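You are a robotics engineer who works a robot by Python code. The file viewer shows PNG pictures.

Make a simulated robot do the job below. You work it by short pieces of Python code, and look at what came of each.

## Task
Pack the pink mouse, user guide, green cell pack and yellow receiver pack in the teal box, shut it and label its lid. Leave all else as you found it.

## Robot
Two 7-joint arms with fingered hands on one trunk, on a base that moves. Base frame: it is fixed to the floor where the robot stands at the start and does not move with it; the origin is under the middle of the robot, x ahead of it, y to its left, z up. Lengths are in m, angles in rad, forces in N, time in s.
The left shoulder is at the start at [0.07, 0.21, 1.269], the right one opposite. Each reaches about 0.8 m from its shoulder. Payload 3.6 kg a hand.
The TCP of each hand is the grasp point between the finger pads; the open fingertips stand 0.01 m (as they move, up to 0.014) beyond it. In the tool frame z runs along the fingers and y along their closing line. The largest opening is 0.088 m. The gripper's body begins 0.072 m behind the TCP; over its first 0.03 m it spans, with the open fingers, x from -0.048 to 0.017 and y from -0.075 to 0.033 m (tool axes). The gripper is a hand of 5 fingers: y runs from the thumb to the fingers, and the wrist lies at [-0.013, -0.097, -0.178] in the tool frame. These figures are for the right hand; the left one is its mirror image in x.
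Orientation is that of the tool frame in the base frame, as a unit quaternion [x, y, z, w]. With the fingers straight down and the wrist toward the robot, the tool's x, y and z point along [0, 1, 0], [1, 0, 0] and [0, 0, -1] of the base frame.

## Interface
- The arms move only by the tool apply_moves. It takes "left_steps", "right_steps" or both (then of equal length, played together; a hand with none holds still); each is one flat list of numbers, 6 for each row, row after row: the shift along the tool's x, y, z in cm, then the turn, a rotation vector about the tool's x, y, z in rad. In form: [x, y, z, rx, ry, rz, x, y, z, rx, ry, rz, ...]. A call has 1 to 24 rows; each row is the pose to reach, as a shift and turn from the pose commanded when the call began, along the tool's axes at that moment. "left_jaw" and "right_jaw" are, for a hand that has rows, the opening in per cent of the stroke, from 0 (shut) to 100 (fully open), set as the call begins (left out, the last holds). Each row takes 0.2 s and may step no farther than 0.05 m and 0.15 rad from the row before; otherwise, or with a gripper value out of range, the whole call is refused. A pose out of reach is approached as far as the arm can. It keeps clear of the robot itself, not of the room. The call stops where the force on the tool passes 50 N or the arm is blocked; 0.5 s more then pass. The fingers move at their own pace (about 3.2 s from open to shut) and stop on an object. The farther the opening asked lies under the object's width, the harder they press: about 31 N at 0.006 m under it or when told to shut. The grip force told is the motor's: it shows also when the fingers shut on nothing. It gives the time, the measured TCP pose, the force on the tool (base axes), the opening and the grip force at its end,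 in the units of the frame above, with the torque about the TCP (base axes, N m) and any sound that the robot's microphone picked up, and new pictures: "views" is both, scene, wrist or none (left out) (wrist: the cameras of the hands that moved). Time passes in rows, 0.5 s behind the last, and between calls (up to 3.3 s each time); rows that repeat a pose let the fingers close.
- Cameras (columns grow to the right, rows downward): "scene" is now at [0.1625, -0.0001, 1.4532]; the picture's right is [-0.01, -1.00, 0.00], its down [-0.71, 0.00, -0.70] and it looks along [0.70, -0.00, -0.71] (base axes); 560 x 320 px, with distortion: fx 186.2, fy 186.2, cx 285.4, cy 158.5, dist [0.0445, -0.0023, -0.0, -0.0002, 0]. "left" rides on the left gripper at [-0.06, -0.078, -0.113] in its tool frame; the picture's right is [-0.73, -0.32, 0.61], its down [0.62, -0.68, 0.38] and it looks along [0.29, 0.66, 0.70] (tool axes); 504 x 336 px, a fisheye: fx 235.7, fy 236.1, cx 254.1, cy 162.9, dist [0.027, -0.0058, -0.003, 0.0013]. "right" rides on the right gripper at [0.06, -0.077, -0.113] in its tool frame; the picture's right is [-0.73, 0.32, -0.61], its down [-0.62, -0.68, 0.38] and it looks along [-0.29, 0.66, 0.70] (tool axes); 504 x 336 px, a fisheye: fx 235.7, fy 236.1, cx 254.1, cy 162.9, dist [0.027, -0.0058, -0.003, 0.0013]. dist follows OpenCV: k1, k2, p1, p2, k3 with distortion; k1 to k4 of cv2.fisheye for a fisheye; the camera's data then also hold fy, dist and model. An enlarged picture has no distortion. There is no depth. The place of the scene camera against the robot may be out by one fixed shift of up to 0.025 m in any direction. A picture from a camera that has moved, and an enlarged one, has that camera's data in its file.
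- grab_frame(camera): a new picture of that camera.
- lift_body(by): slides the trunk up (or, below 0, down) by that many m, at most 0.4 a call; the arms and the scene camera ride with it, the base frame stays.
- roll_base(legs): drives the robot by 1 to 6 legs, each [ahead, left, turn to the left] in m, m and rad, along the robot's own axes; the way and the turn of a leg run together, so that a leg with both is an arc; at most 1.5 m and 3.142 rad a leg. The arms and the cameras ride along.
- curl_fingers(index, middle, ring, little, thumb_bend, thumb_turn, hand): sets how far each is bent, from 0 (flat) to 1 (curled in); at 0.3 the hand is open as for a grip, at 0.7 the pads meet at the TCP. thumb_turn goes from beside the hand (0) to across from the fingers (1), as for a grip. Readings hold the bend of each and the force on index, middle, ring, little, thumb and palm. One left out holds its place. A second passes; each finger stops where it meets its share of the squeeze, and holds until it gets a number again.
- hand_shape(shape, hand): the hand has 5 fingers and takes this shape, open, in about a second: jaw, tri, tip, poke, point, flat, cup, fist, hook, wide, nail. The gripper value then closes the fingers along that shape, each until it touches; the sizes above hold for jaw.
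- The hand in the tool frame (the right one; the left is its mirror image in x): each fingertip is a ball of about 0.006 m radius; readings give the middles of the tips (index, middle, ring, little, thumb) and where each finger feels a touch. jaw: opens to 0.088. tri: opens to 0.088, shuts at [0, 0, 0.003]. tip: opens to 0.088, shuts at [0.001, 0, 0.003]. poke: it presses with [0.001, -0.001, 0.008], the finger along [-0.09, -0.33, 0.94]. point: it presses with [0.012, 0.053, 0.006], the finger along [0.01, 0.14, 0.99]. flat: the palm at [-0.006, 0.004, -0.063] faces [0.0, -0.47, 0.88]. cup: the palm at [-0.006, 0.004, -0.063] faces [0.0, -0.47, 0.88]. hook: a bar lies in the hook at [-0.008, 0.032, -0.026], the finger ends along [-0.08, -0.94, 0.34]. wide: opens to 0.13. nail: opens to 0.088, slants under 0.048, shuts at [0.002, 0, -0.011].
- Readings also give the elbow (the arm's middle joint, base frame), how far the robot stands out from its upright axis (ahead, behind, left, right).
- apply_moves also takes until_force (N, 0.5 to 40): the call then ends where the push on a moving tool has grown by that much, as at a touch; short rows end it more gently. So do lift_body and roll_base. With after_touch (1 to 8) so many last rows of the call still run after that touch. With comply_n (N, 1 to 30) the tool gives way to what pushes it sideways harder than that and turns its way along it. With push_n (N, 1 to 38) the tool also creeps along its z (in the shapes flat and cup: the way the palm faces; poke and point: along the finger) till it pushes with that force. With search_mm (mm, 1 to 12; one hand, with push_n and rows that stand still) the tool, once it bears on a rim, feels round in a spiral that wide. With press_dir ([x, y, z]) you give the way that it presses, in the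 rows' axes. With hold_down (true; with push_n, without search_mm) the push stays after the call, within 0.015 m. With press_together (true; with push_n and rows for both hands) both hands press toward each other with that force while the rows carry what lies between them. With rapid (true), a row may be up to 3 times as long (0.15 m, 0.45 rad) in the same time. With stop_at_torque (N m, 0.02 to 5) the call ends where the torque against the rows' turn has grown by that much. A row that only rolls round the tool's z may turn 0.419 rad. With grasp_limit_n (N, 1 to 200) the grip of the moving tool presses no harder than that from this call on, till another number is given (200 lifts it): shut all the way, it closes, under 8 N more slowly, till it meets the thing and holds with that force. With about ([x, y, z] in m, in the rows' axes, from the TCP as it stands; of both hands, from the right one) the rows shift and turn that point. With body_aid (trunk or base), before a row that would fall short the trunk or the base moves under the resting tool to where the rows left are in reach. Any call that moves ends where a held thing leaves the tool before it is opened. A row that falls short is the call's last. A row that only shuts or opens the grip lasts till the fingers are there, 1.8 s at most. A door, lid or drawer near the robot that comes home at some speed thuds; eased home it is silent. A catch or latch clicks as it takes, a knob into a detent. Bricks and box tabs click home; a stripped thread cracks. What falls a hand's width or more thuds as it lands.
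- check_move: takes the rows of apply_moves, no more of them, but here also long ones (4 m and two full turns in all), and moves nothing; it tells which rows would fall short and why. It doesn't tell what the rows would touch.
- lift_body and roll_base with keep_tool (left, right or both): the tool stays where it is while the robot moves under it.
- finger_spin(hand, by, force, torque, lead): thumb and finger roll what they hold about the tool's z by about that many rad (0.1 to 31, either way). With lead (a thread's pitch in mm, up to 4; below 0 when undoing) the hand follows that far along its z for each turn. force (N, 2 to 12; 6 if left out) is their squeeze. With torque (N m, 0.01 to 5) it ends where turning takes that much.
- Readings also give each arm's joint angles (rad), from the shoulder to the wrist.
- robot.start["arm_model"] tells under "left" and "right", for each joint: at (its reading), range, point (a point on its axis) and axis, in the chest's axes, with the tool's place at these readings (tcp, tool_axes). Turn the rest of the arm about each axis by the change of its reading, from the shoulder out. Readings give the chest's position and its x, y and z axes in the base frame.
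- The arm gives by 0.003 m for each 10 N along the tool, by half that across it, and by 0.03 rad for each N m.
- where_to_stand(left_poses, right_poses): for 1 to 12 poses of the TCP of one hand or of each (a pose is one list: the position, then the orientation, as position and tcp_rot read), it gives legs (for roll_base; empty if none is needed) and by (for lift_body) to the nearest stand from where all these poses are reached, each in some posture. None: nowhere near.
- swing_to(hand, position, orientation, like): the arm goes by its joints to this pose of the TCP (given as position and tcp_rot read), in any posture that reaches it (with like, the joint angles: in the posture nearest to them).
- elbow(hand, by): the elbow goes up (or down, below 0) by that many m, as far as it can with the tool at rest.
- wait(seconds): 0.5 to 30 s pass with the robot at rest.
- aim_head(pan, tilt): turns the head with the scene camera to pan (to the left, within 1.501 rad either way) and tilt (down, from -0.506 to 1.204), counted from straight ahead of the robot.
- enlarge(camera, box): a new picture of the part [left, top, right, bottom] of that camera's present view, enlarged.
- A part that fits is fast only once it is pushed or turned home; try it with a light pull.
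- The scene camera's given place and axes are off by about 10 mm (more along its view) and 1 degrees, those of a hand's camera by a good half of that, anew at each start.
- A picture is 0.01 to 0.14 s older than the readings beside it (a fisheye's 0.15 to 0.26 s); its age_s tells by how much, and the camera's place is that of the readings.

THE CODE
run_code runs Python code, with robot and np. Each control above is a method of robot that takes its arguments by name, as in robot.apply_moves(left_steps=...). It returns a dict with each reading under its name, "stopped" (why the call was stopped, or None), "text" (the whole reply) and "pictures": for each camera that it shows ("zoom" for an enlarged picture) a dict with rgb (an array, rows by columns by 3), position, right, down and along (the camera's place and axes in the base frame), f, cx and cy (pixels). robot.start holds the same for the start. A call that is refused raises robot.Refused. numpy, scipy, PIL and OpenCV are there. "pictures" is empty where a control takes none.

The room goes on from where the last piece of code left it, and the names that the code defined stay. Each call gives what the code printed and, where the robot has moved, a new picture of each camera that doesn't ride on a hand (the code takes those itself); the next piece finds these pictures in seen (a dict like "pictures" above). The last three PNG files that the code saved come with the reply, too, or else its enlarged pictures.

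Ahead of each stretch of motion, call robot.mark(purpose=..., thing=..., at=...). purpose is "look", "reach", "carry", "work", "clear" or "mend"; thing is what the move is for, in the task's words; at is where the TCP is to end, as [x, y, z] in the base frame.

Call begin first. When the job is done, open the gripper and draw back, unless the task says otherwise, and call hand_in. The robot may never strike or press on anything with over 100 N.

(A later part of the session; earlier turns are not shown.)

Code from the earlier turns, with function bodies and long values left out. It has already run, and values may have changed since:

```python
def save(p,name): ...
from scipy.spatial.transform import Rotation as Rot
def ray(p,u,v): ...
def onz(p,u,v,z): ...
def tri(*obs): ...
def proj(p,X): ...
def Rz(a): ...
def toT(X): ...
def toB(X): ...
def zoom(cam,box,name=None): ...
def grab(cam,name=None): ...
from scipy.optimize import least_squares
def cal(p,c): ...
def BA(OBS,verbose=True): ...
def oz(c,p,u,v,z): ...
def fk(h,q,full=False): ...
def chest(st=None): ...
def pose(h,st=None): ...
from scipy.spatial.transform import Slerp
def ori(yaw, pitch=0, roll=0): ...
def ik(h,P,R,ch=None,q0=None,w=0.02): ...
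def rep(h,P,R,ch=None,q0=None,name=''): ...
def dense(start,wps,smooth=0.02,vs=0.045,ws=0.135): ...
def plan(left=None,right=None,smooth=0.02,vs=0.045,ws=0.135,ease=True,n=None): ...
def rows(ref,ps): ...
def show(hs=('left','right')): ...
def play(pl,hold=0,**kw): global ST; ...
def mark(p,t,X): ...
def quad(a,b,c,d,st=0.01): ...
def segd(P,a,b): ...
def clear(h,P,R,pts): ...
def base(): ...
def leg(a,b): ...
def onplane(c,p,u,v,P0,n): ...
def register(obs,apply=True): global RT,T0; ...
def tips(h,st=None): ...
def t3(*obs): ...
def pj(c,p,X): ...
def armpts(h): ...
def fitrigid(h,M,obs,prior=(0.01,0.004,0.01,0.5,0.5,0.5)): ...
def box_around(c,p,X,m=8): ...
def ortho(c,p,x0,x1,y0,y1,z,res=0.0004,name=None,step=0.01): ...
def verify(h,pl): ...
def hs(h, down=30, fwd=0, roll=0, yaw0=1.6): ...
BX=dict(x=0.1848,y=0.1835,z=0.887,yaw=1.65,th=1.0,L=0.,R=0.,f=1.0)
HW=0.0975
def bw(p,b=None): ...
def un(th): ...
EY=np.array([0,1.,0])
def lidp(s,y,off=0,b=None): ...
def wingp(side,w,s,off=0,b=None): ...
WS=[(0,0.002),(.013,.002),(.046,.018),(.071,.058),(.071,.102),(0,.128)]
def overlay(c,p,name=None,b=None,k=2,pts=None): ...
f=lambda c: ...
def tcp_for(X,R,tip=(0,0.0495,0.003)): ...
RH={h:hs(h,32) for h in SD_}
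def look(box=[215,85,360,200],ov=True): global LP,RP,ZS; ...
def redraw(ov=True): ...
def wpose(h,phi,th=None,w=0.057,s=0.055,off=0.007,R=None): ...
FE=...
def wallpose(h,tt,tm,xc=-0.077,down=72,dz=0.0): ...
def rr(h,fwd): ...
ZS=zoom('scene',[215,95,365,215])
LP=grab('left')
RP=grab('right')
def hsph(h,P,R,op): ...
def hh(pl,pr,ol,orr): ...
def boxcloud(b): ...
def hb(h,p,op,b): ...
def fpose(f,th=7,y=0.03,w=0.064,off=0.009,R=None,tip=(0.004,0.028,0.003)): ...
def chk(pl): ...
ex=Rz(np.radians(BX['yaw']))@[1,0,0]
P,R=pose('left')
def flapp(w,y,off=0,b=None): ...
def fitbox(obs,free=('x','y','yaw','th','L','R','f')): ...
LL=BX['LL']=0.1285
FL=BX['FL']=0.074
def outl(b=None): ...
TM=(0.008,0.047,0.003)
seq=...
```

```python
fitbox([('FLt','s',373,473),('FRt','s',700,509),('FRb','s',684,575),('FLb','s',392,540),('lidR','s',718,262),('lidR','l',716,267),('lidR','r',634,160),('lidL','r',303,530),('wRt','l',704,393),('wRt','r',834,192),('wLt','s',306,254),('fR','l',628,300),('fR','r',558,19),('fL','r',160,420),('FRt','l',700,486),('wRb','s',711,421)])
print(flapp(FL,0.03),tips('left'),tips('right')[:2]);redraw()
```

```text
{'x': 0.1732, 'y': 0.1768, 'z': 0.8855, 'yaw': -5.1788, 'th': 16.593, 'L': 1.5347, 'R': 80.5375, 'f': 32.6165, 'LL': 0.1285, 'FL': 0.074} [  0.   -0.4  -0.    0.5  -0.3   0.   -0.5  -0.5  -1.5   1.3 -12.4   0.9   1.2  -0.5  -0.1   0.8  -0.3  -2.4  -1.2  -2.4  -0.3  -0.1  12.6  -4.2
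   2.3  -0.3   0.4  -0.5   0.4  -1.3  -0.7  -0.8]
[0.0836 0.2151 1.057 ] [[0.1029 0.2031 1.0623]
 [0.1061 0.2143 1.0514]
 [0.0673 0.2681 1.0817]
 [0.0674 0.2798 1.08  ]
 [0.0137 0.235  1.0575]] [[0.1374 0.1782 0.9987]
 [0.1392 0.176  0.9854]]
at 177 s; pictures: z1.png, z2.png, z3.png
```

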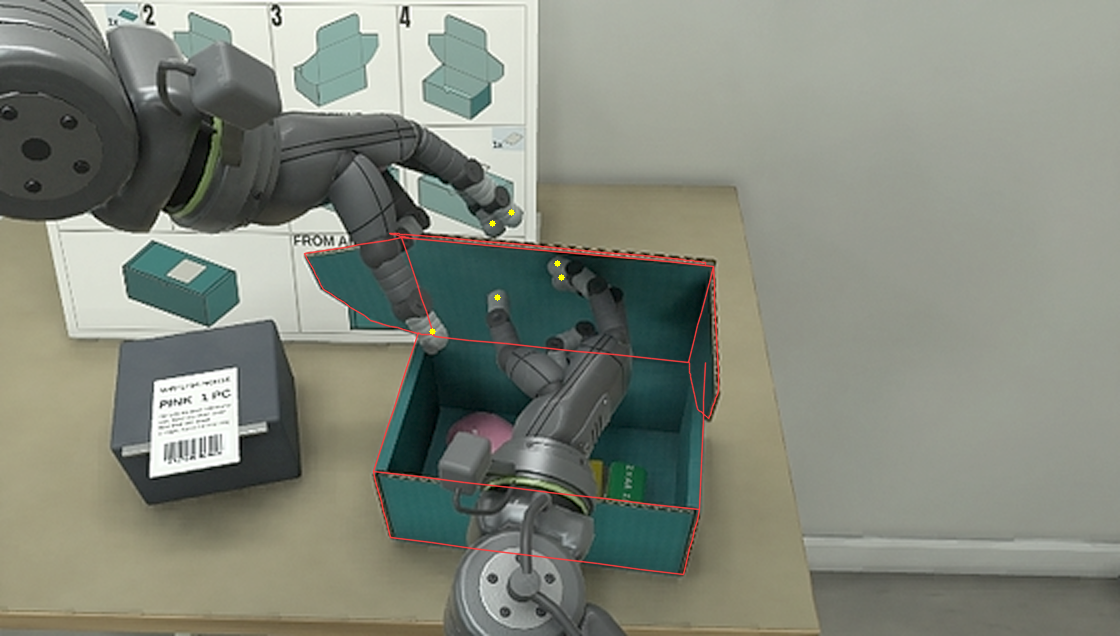

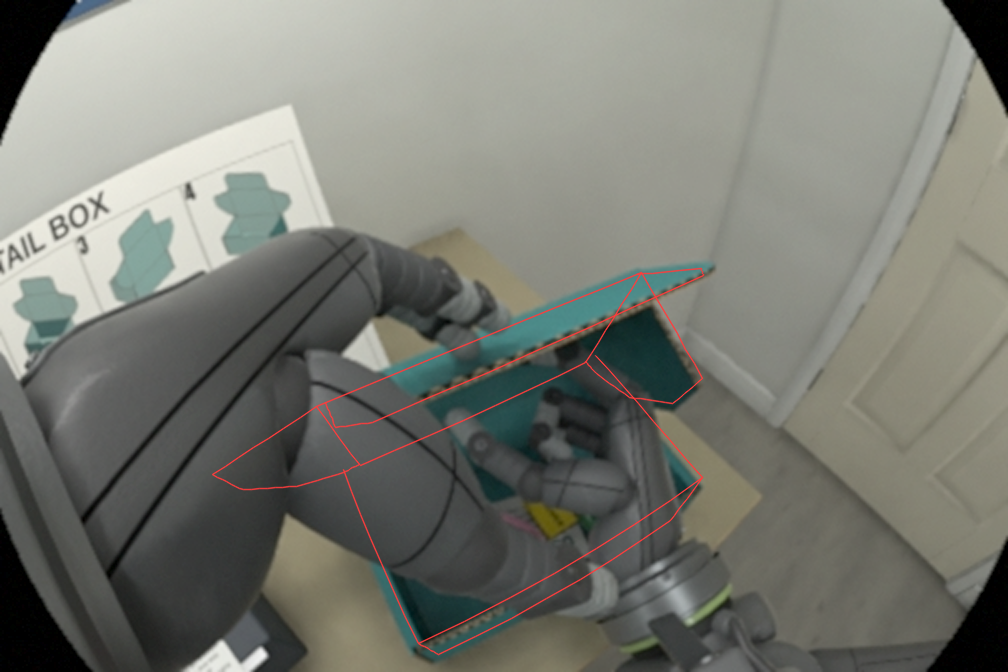

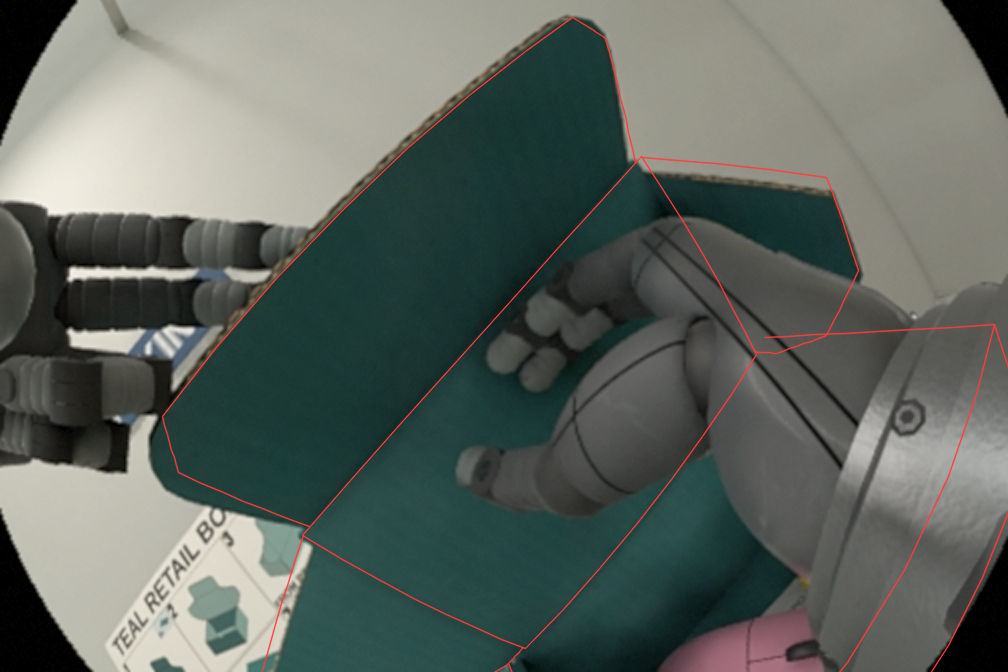

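```python
def inbox(X): return (np.array(X)-[BX['x'],BX['y'],BX['z']])@Rz(np.radians(BX['yaw']))
print(inbox(tips('left')[1]),inbox(tips('right')[0]))
Rf2=hs('left',66,0,roll=-10,yaw0=BX['yaw']-3);Sl=Slerp([0,1],Rot.from_matrix([pose('left')[1],Rf2]))
st=[(16.5,36,.05,.25,.108),(16,44,.052,.5,.103),(15,53,.054,.75,.097),(13,63,.054,1,.092),(11,73,.054,1,.088),(10,82,.054,1,.085)]
sl=[fpose(f_,th=t,y=0.031,w=w,off=0.008,tip=TM,R=Sl(k).as_matrix()) for t,f_,w,k,s in st]
Rb_=pose('right')[1];Pb0=pose('right')[0]
def br(t,s): return tcp_for(lidp(s,0.0,-0.0075,dict(BX,th=t)),Rb_,(0,0.021,0.003))
dP=Pb0-br(16.6,.112);print(dP)
sr=[(br(t,s)+dP,Rb_) for t,f_,w,k,s in st]
print([hh(a,b,.08,.03)[0] for a,b in zip(sl,sr)],hb('right',sr[-1],.03,dict(BX,th=10,f=82)),hb('left',sl[-1],.08,dict(BX,th=10,f=82)))
mark('work','front flap of the teal box lid',sl[-1][0])
if chk({'left':sl,'right':sr}): play({'left':sl,'right':sr});BX.update(th=10,f=82)
look([215,70,365,200])
```

```text
[-0.0702  0.0313  0.1659] [-0.0358 -0.0018  0.1132]
[ 0.0047 -0.0036  0.0011]
[0.023, 0.02, 0.019, 0.018, 0.014, 0.01] {'lid:0': 0.006, 'lid:9': -0.004, 'lid:10': -0.004} {'flap:9': 0.007, 'flap:10': 0.002}
['every row is in reach']
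left [0.0525 0.2159 1.0311] y [ 0.97 -0.14 -0.17] z [-0.22 -0.38 -0.9 ] F [ 0.6 -1.1  3.1] w 0.0762 gf 0.0 ff [0.1, 2.7, 0.0, 0.0, 0.0, 0.1] q [ 1.91  0.68 -1.94  1.95  1.44 -0.8   1.36] elb [-0.14  0.56  1.27]
right [0.1442 0.1925 0.9651] y [ 0.45 -0.88  0.14] z [0.88 0.47 0.09] F [-1.8  0.4 -0.1] w 0.0295 gf 0.1 ff [2.3, 0.1, 0.0, 0.0, 0.1, 0.1] q [ 0.29 -0.01 -0.76  1.52 -1.45 -0.95  2.98] elb [-0.26 -0.02  0.9 ]
stopped: None ['left_touch: [-, [0.0122, 0.0429, 0.0095], -, -, -]', 'right_touch: [[0.0041, 0.0226, 0.01], -, -, -, -]', "left joints allow a turn about the tool's z of: [1.92, -1.745]", "right joints allow a turn about the tool's z of: [0.524, -4.363]"]
at 179 s; pictures: scene, z1.png, z2.png, z3.png
```

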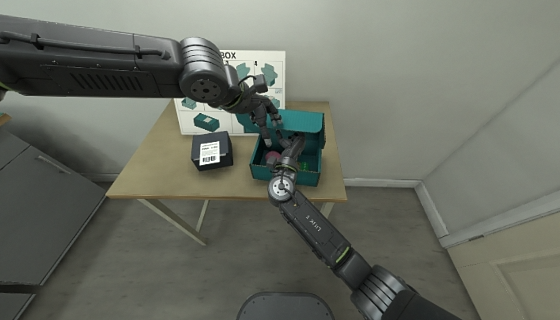

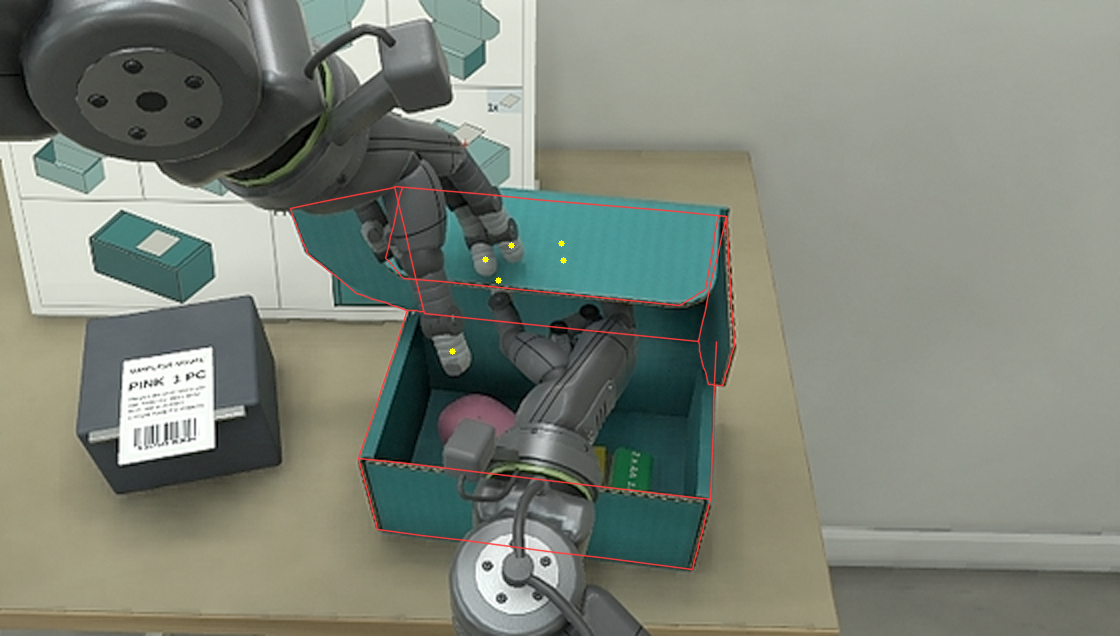

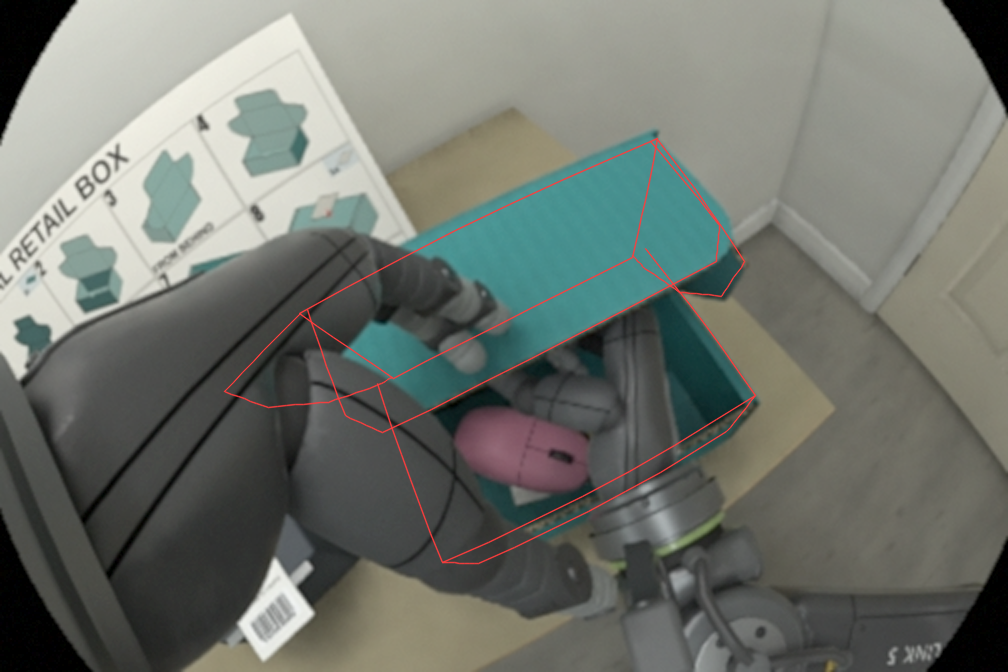

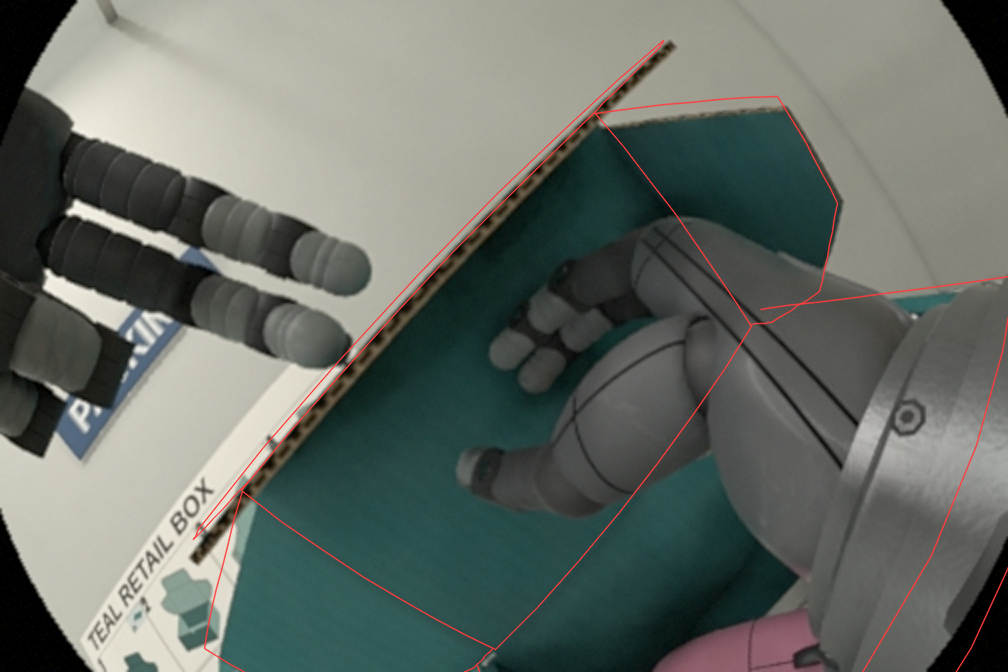

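```python
Rpin=hs('right',76,0,roll=12,yaw0=BX['yaw']);Ppin=bw([-0.131,-0.04,-0.011])
P,R=pose('right');print(inbox(P))
Sl=Slerp([0,1],Rot.from_matrix([R,Rpin]))
WR=[(bw([-0.085,-0.005,0.07]),Sl(0.08).as_matrix()),(bw([-0.125,-0.035,0.055]),Sl(0.5).as_matrix()),(Ppin+[0,0,0.035],Rpin)]
pl=plan(right=WR,smooth=0.008,vs=0.025,ws=0.125)
print([(hh(pose('left'),b,.08,.03)[0],hb('right',b,.03,dict(BX,th=16,f=78))) for b in pl['right']])
mark('reach','front wall of the teal box',Ppin)
if chk(pl): play(pl)
look([215,70,365,200])
```

```text
[-0.0303  0.013   0.0796]
[(0.017, {'lid:9': -0.002, 'lid:10': 0.0}), (0.035, {}), (0.053, {}), (0.058, {}), (0.063, {}), (0.068, {}), (0.074, {}), (0.08, {}), (0.078, {}), (0.074, {}), (0.07, {}), (0.065, {}), (0.06, {}), (0.055, {}), (0.052, {})]
['every row is in reach']
right [0.0386 0.1492 0.9091] y [ 0.97 -0.09  0.21] z [ 0.22  0.23 -0.95] F [-0.4 -0.  -0.5] w 0.0301 gf 0.2 ff [0.0, 0.1, 0.0, 0.1, 0.1, 0.0] q [ 0.1  -0.09 -0.44  2.14 -0.26 -1.41  0.52] elb [-0.32 -0.    0.89]
stopped: None ['left_touch: [-, [0.0116, 0.0478, 0.0091], -, -, -]', "right joints allow a turn about the tool's z of: [0.0, -4.014]"]
at 183 s; pictures: scene, z1.png, z2.png, z3.png
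```

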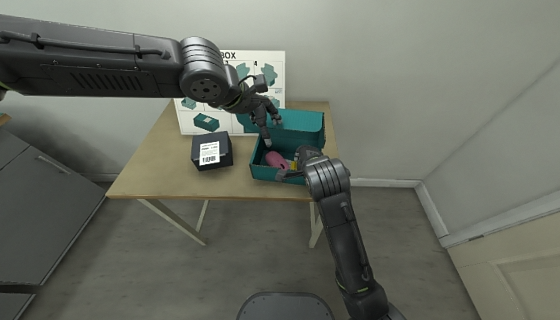

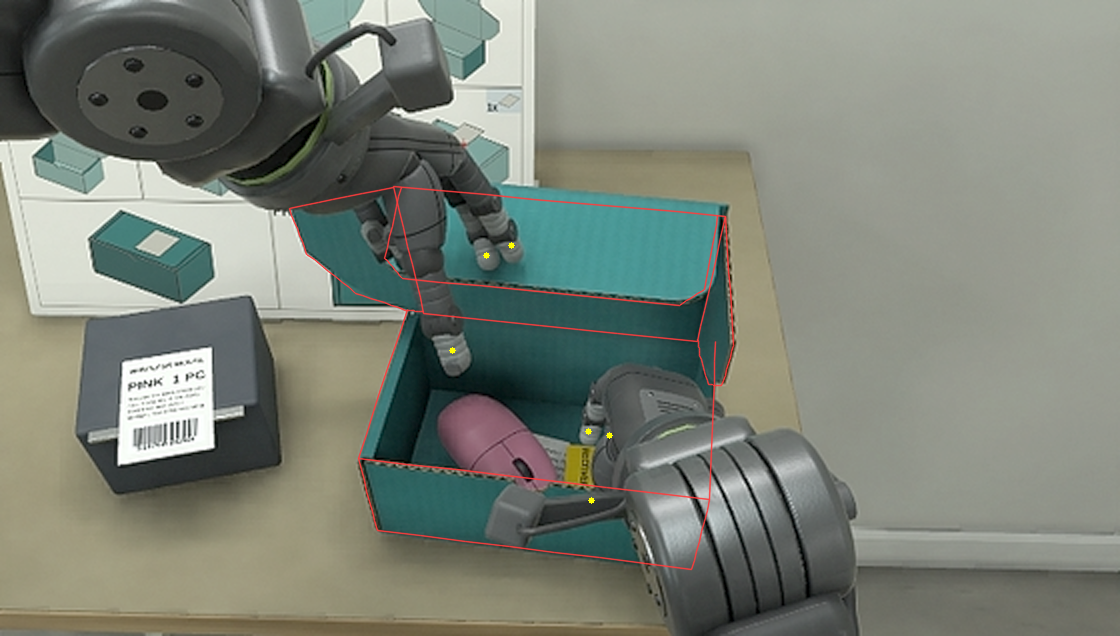

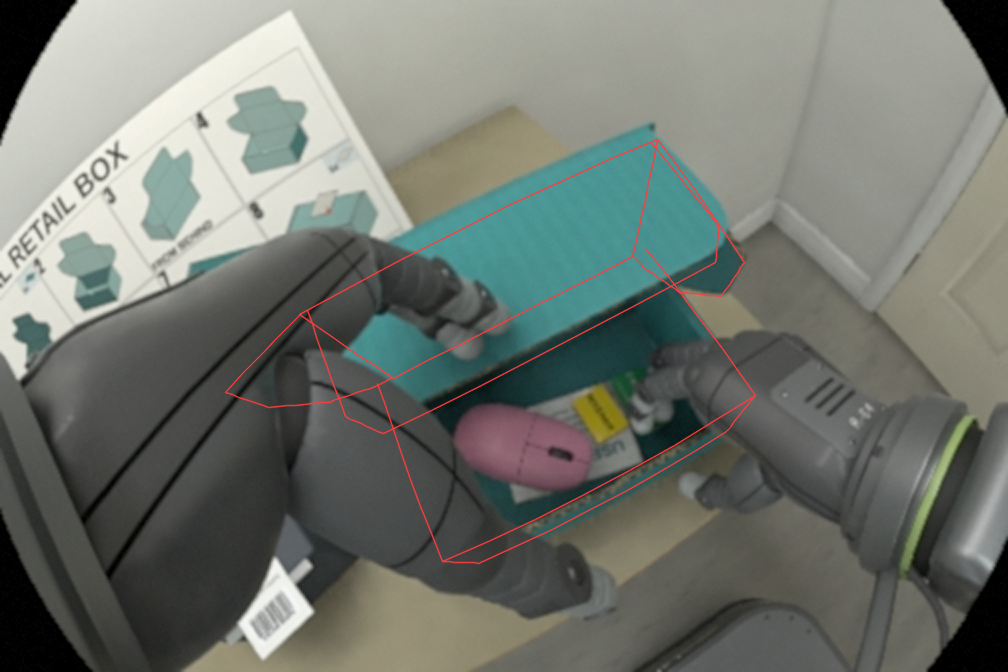

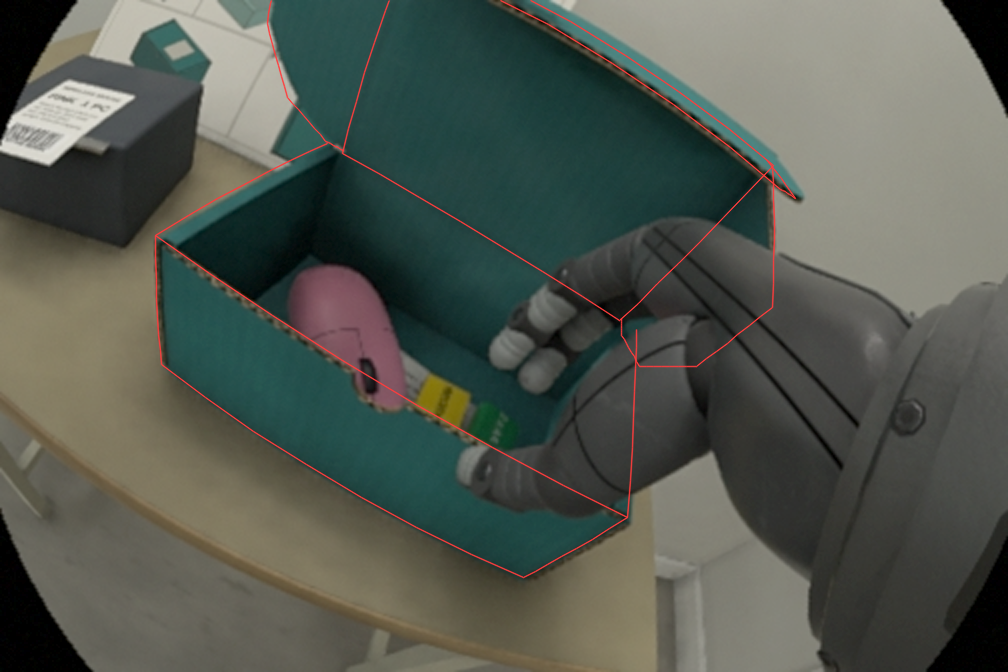

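```python
mark('reach','front wall of the teal box',Ppin)
play(plan(right=[(Ppin,Rpin)],vs=0.013))
ST=robot.apply_moves(right_steps=[0]*6,right_jaw=0,grasp_limit_n=22);show(['right'])
Rf3=hs('left',56,8,roll=24,yaw0=BX['yaw']);Sl=Slerp([0,1],Rot.from_matrix([pose('left')[1],Rf3]))
st=[(9,94,.12),(8,108,.3),(7,122,.48),(5,136,.66),(3,149,.83),(1,160,1),(-1,167,1),(-2,170,1)]
sl=[fpose(f_,th=t,y=0.032,w=0.056,off=0.008,tip=TM,R=Sl(k).as_matrix()) for t,f_,k in st]
print([(hh(a,pose('right'),.08,.003)[0],hb('left',a,.08,dict(BX,th=t,f=f_))) for a,(t,f_,k) in zip(sl,st)])
mark('work','front flap of the teal box lid',sl[-1][0])
if chk({'left':sl}) and ST['right_finger forces'][4]>8: play({'left':sl});show(['right']);BX.update(th=-2,f=168)
look([215,70,365,200])
```

```text
right [0.0397 0.1487 0.8733] y [ 0.97 -0.09  0.21] z [ 0.22  0.22 -0.95] F [0.3 0.8 0. ] w 0.0301 gf 0.0 ff [0.0, 0.1, 0.0, 0.0, 0.0, 0.0] q [ 0.07 -0.01 -0.47  2.08 -0.25 -1.3   0.62] elb [-0.32 -0.03  0.89]
stopped: None ['left_touch: [-, [0.0117, 0.0488, 0.0099], -, -, -]', "right joints allow a turn about the tool's z of: [0.175, -4.014]"]
right [0.0401 0.149  0.873 ] y [ 0.97 -0.09  0.21] z [ 0.22  0.23 -0.95] F [1.2 0.3 0.3] w 0.0003 gf 21.7 ff [12.8, 9.6, 0.1, 0.0, 21.1, 0.0] q [ 0.07 -0.01 -0.47  2.08 -0.25 -1.3   0.62] elb [-0.33 -0.02  0.89]
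stopped: None ['left_mean force: [-0.02, 0.72, 1.8]', 'left_touch: [-, [0.0107, 0.0493, 0.0104], -, -, -]', 'right_mean force: [0.3, -0.7, 0.08]', 'right_touch: [[0.0081, 0.0013, 0.003], [-0.0079, 0.0012, 0.002], -, -, [0.0006, -0.0016, 0.0025]]', "right joints allow a turn about the tool's z of: [0.175, -4.014]"]
[(0.058, {'flap:9': 0.008, 'flap:10': 0.002}), (0.054, {'flap:9': 0.008, 'flap:10': 0.002}), (0.059, {'flap:9': 0.008, 'flap:10': 0.002}), (0.059, {'flap:9': 0.007, 'flap:10': 0.002}), (0.047, {'flap:9': 0.007, 'flap:10': 0.002}), (0.03, {'flap:9': 0.006, 'flap:10': 0.002}), (0.034, {'flap:9': 0.006, 'flap:10': 0.002}), (0.035, {'flap:9': 0.005, 'flap:10': 0.002})]
['every row is in reach']
left [0.1146 0.2036 0.9471] y [0.91 0.06 0.4 ] z [ 0.36 -0.59 -0.73] F [-0.9  1.   1.3] w 0.0788 gf 0.0 ff [0.0, 2.1, 0.1, 0.0, 0.0, 0.0] q [ 1.28  0.73 -1.74  1.94 -0.11 -0.74  2.2 ] elb [-0.15  0.57  1.12]
stopped: None ['left_touch: [-, [0.0108, 0.0488, 0.0101], -, -, -]', 'right_touch: [[0.0082, 0.0016, 0.0022], [-0.0081, 0.001, 0.0019], -, -, [0.0003, -0.0019, 0.0034]]', "left joints allow a turn about the tool's z of: [5.76, -1.745]"]
right [0.0401 0.149  0.8734] y [ 0.97 -0.09  0.21] z [ 0.22  0.23 -0.95] F [ 0.5 -0.1 -0.2] w 0.0003 gf 21.8 ff [12.7, 9.8, 0.0, 0.0, 21.0, 0.0] q [ 0.07 -0.01 -0.47  2.08 -0.25 -1.3   0.62] elb [-0.32 -0.02  0.88]
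stopped: None ['left_touch: [-, [0.0108, 0.0488, 0.0101], -, -, -]', 'right_touch: [[0.0082, 0.0016, 0.0022], [-0.0081, 0.001, 0.0019], -, -, [0.0003, -0.0019, 0.0034]]', "left joints allow a turn about the tool's z of: [5.76, -1.745]"]
at 189 s; pictures: scene, z1.png, z2.png, z3.png
```

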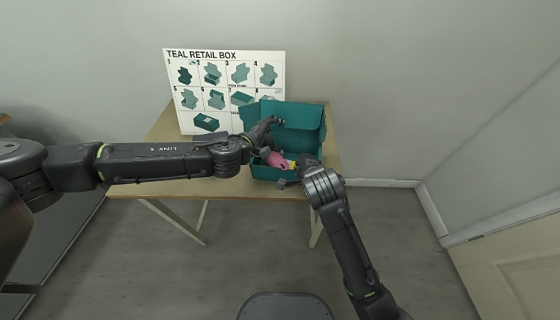

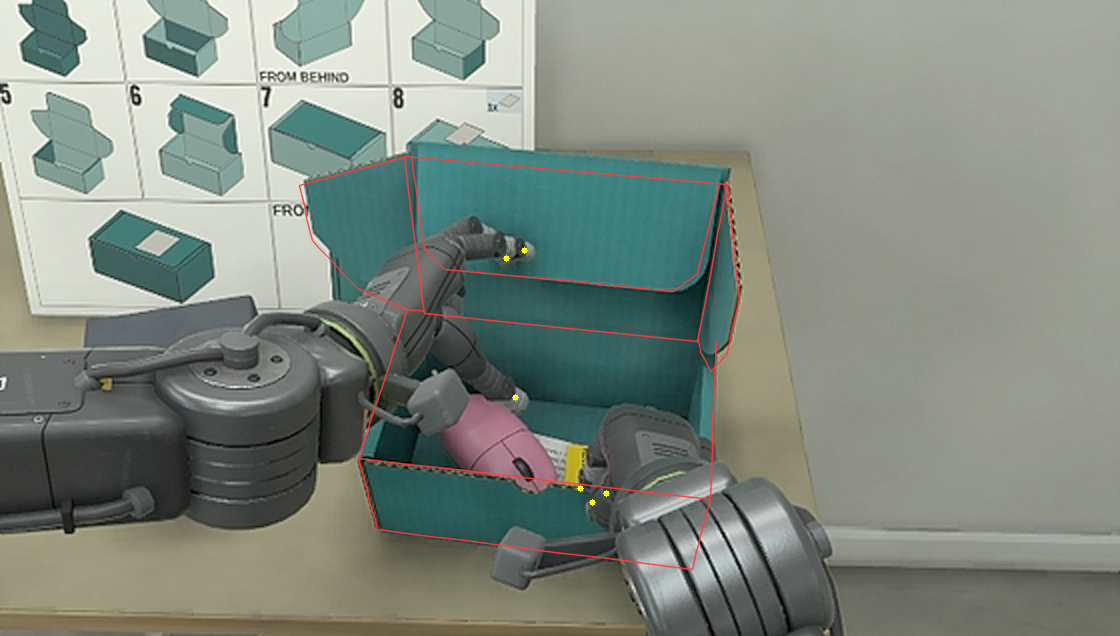

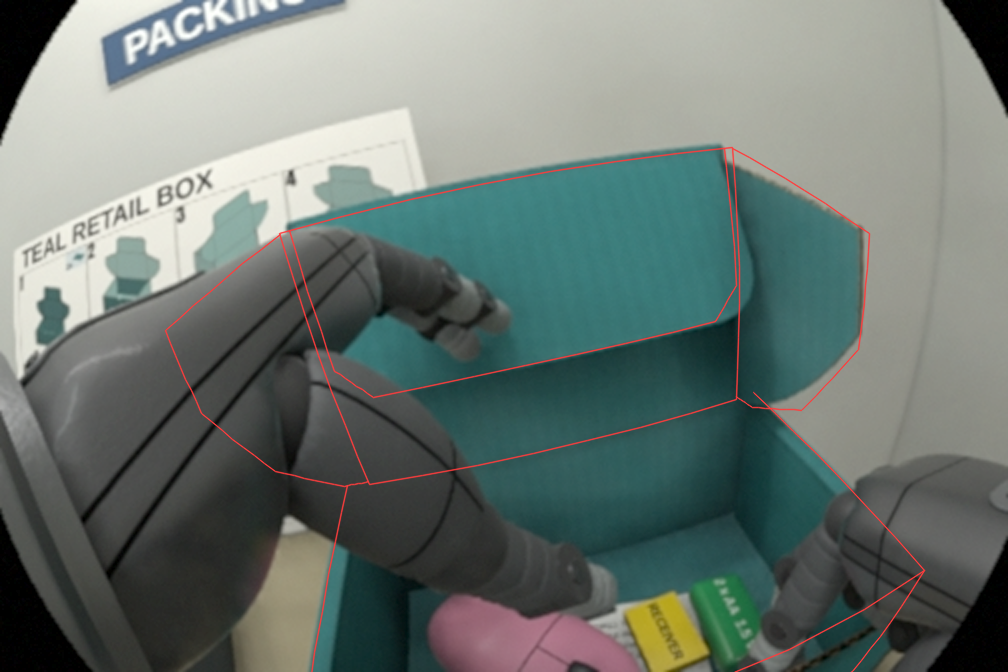

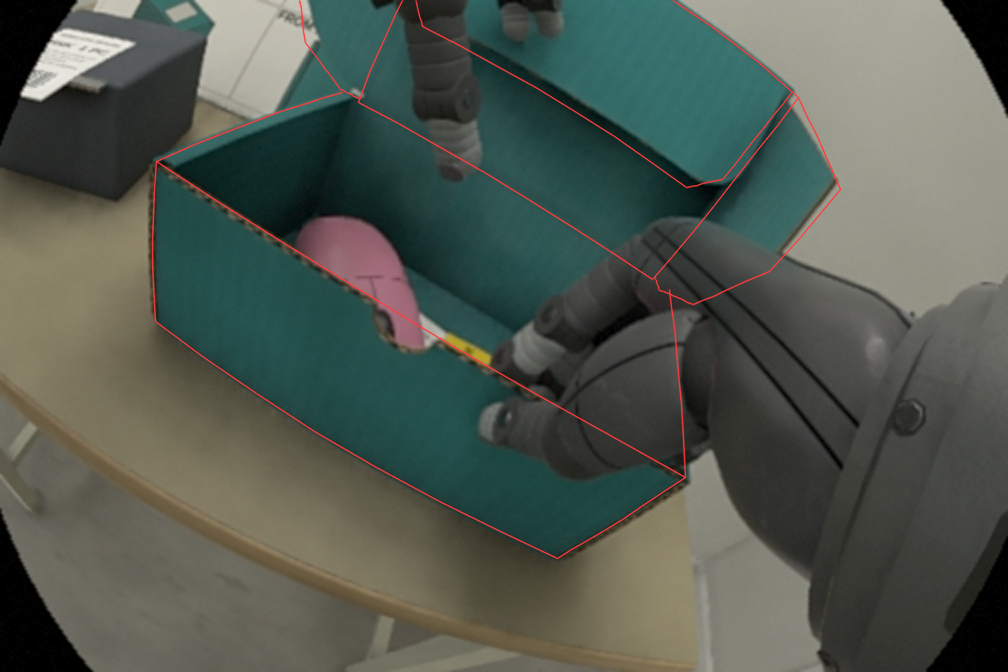

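```python
RH['left']=hs('left',32,-8,yaw0=BX['yaw']);P,R=pose('left');Sl=Slerp([0,1],Rot.from_matrix([R,RH['left']]))
def tp(X,k): Rk=Sl(k).as_matrix();return (tcp_for(bw(X),Rk),Rk)
WL=[tp([-0.09,0.055,0.085],.25),tp([-0.075,0.14,0.075],.7),tp([-0.035,0.205,0.068],1),tp([0.018,0.203,0.063],1),tp([0.018,0.158,0.056],1)]
pl=plan(left=WL,smooth=0.007,vs=0.026,ws=0.12)
print([(hh(a,pose('right'),.085,.003)[0],hb('left',a,.085,dict(BX,th=3,f=85))) for a in pl['left']])
mark('reach','left wing of the teal box lid',WL[-1][0])
if chk(pl): play(pl,left_jaw=100)
dn=[float(x) for x in pose('right')[1].T@[0,0,-1]]
mark('work','front wall of the teal box',pose('right')[0])
ST=robot.apply_moves(right_steps=[0]*6*3,push_n=8,hold_down=True,press_dir=dn);show(['right'])
BX.update(th=3,f=82);look([215,70,365,200])
```

```text
[(0.036, {'flap:1': -0.001}), (0.044, {'flap:1': 0.001}), (0.059, {}), (0.066, {}), (0.086, {}), (0.108, {}), (0.133, {}), (0.158, {}), (0.185, {}), (0.21, {}), (0.23, {}), (0.242, {}), (0.24, {}), (0.216, {}), (0.205, {})]
['every row is in reach']
left [0.1608 0.3456 0.9446] y [ 0.97 -0.23 -0.  ] z [-0.19 -0.82 -0.53] F [-0.1  0.  -0.2] w 0.08 gf 0.1 ff [0.1, 0.0, 0.1, 0.0, 0.0, 0.0] q [ 1.58  0.75 -2.17  1.2   0.23  0.65  2.44] elb [-0.15  0.58  1.17]
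stopped: None ['right_touch: [[0.0079, 0.0011, 0.0032], [-0.0078, 0.0006, 0.002], -, -, [-0.0009, -0.0022, 0.003]]', "left joints allow a turn about the tool's z of: [0.698, -0.349]"]
right [0.0396 0.1503 0.8734] y [ 0.97 -0.09  0.21] z [ 0.22  0.23 -0.95] F [ 1.4  0.3 10.2] w 0.0003 gf 22.0 ff [13.6, 11.3, 0.1, 0.0, 23.8, 0.0] q [ 0.07 -0.01 -0.47  2.08 -0.26 -1.3   0.62] elb [-0.32 -0.02  0.89]
stopped: None ['left_mean force: [0.05, -0.27, -0.23]', 'right_mean force: [0.51, -0.53, 5.3]', 'right_touch: [[0.0078, 0.002, 0.0029], [-0.0081, 0.0008, 0.002], -, -, [-0.0011, -0.002, 0.0023]]', "right joints allow a turn about the tool's z of: [0.175, -4.538]"]
at 194 s; pictures: scene, z1.png, z2.png, z3.png
```

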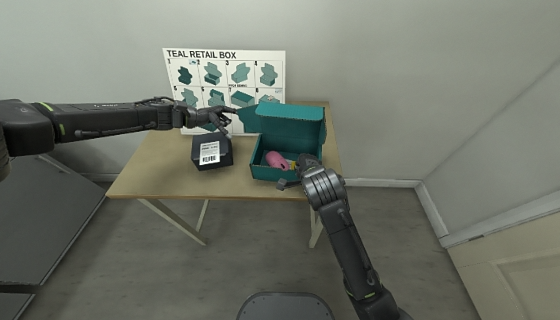

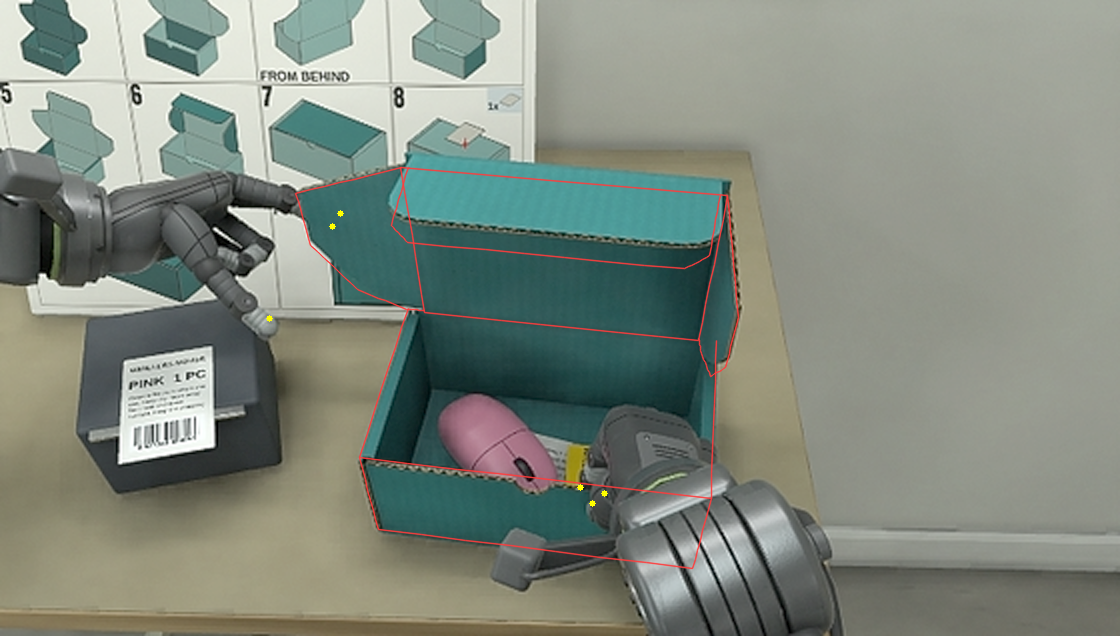

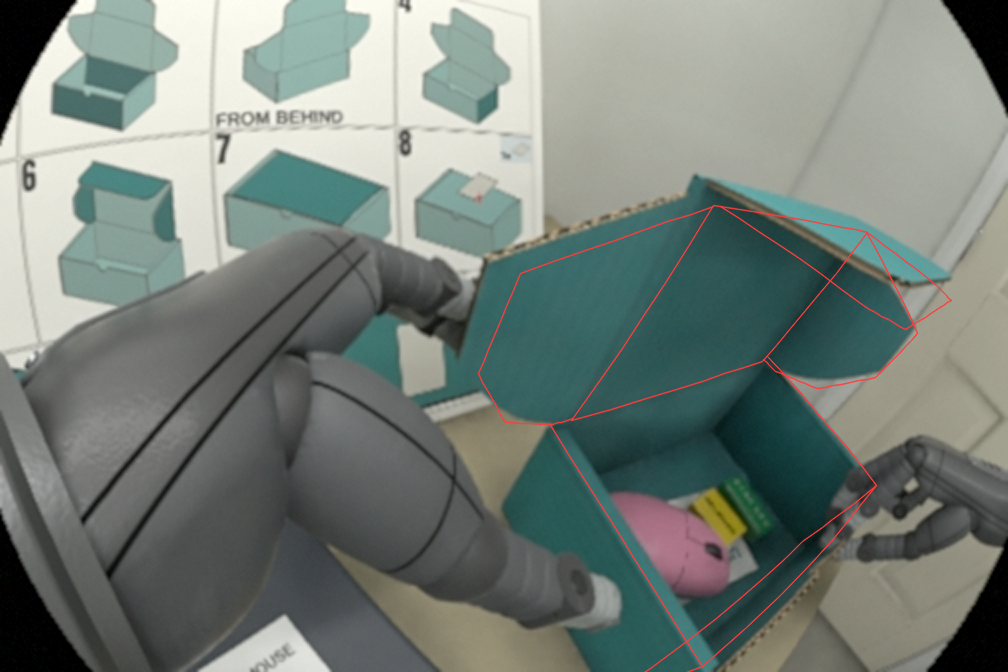

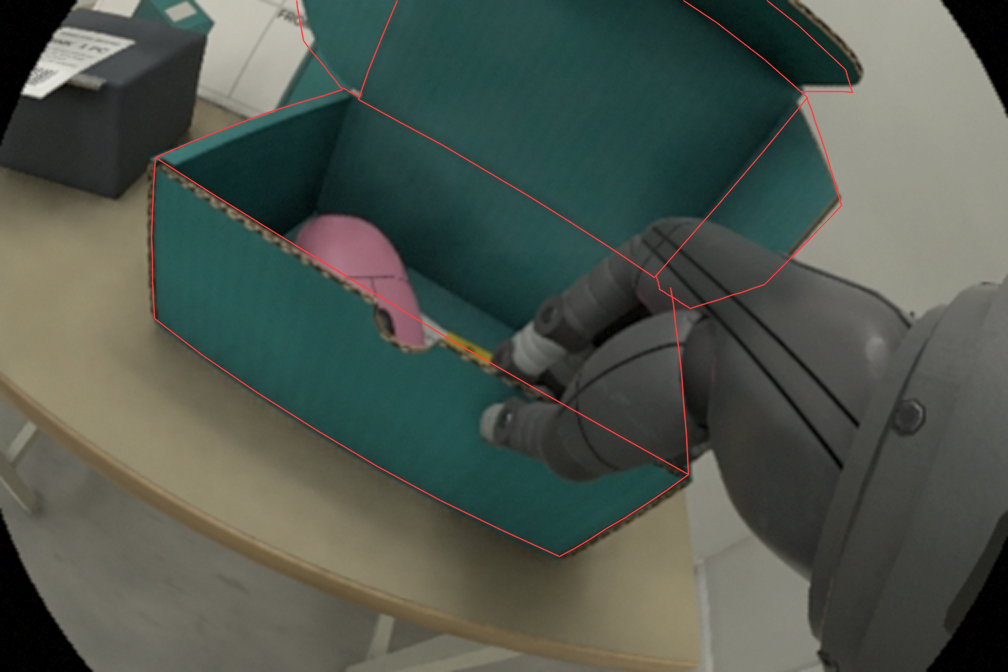

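```python
BX.update(th=1,f=70)
def rl(fwd,down=32): return hs('left',down,fwd,yaw0=BX['yaw'])
st=[(4,-8,2,32),(14,-8,4,32),(27,-8,7,32),(42,-8,8,32),(58,-7,7,32),(75,-5,6,32),(94,-1,4,31),(113,3,3,30),(132,7,2,29),(148,11,0,28),(161,14,-2,28),(170,16,-3,28),(175,17,-4,28),(176,17,-4,28)]
sl=[wpose('left',p,th=t,w=0.056,s=0.057,off=0.008,R=rl(f,d)) for p,f,t,d in st]
print([(hh(a,pose('right'),.085,.003)[0],{k:v for k,v in hb('left',a,.085,dict(BX,th=t,L=p)).items() if k not in('wL:9','wL:10')}) for a,(p,f,t,d) in zip(sl,st)])
mark('work','left wing of the teal box lid',sl[-1][0])
if chk({'left':sl}): play({'left':sl});show(['right']);BX.update(th=-4,L=172)
look([215,70,365,200])
```

```text
[(0.198, {'wL:0': 0.006}), (0.196, {}), (0.185, {}), (0.173, {}), (0.157, {}), (0.139, {}), (0.117, {}), (0.099, {}), (0.091, {}), (0.076, {}), (0.064, {}), (0.057, {}), (0.053, {'lid:9': 0.006, 'lid:10': 0.007}), (0.053, {'lid:9': 0.005, 'lid:10': 0.006})]
['every row is in reach']
left [0.1192 0.2129 0.9443] y [ 0.98  0.2  -0.  ] z [ 0.18 -0.87 -0.47] F [-1.4  0.1  0. ] w 0.0792 gf 0.0 ff [1.1, 0.1, 0.0, 0.0, 0.0, 0.0] q [ 1.04  0.78 -1.44  1.83  0.2  -0.42  2.3 ] elb [-0.18  0.58  1.07]
stopped: None ['left_touch: [[-0.0102, 0.0554, 0.0061], -, -, -, -]', 'right_touch: [[0.0083, 0.0015, 0.0032], [-0.0062, 0.0017, 0.0018], -, -, [-0.0008, -0.0021, 0.0025]]', "left joints allow a turn about the tool's z of: [2.094, -2.618]"]
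right [0.04   0.15   0.8734] y [ 0.97 -0.09  0.21] z [ 0.22  0.23 -0.95] F [ 0.8 -0.8  8.2] w 0.0003 gf 22.1 ff [13.8, 10.6, 0.0, 0.0, 23.5, 0.0] q [ 0.07 -0.01 -0.47  2.08 -0.26 -1.3   0.62] elb [-0.32 -0.02  0.88]
stopped: None ['left_touch: [[-0.0102, 0.0554, 0.0061], -, -, -, -]', 'right_touch: [[0.0083, 0.0015, 0.0032], [-0.0062, 0.0017, 0.0018], -, -, [-0.0008, -0.0021, 0.0025]]', "left joints allow a turn about the tool's z of: [2.094, -2.618]"]
at 197 s; pictures: scene, z1.png, z2.png, z3.png
```

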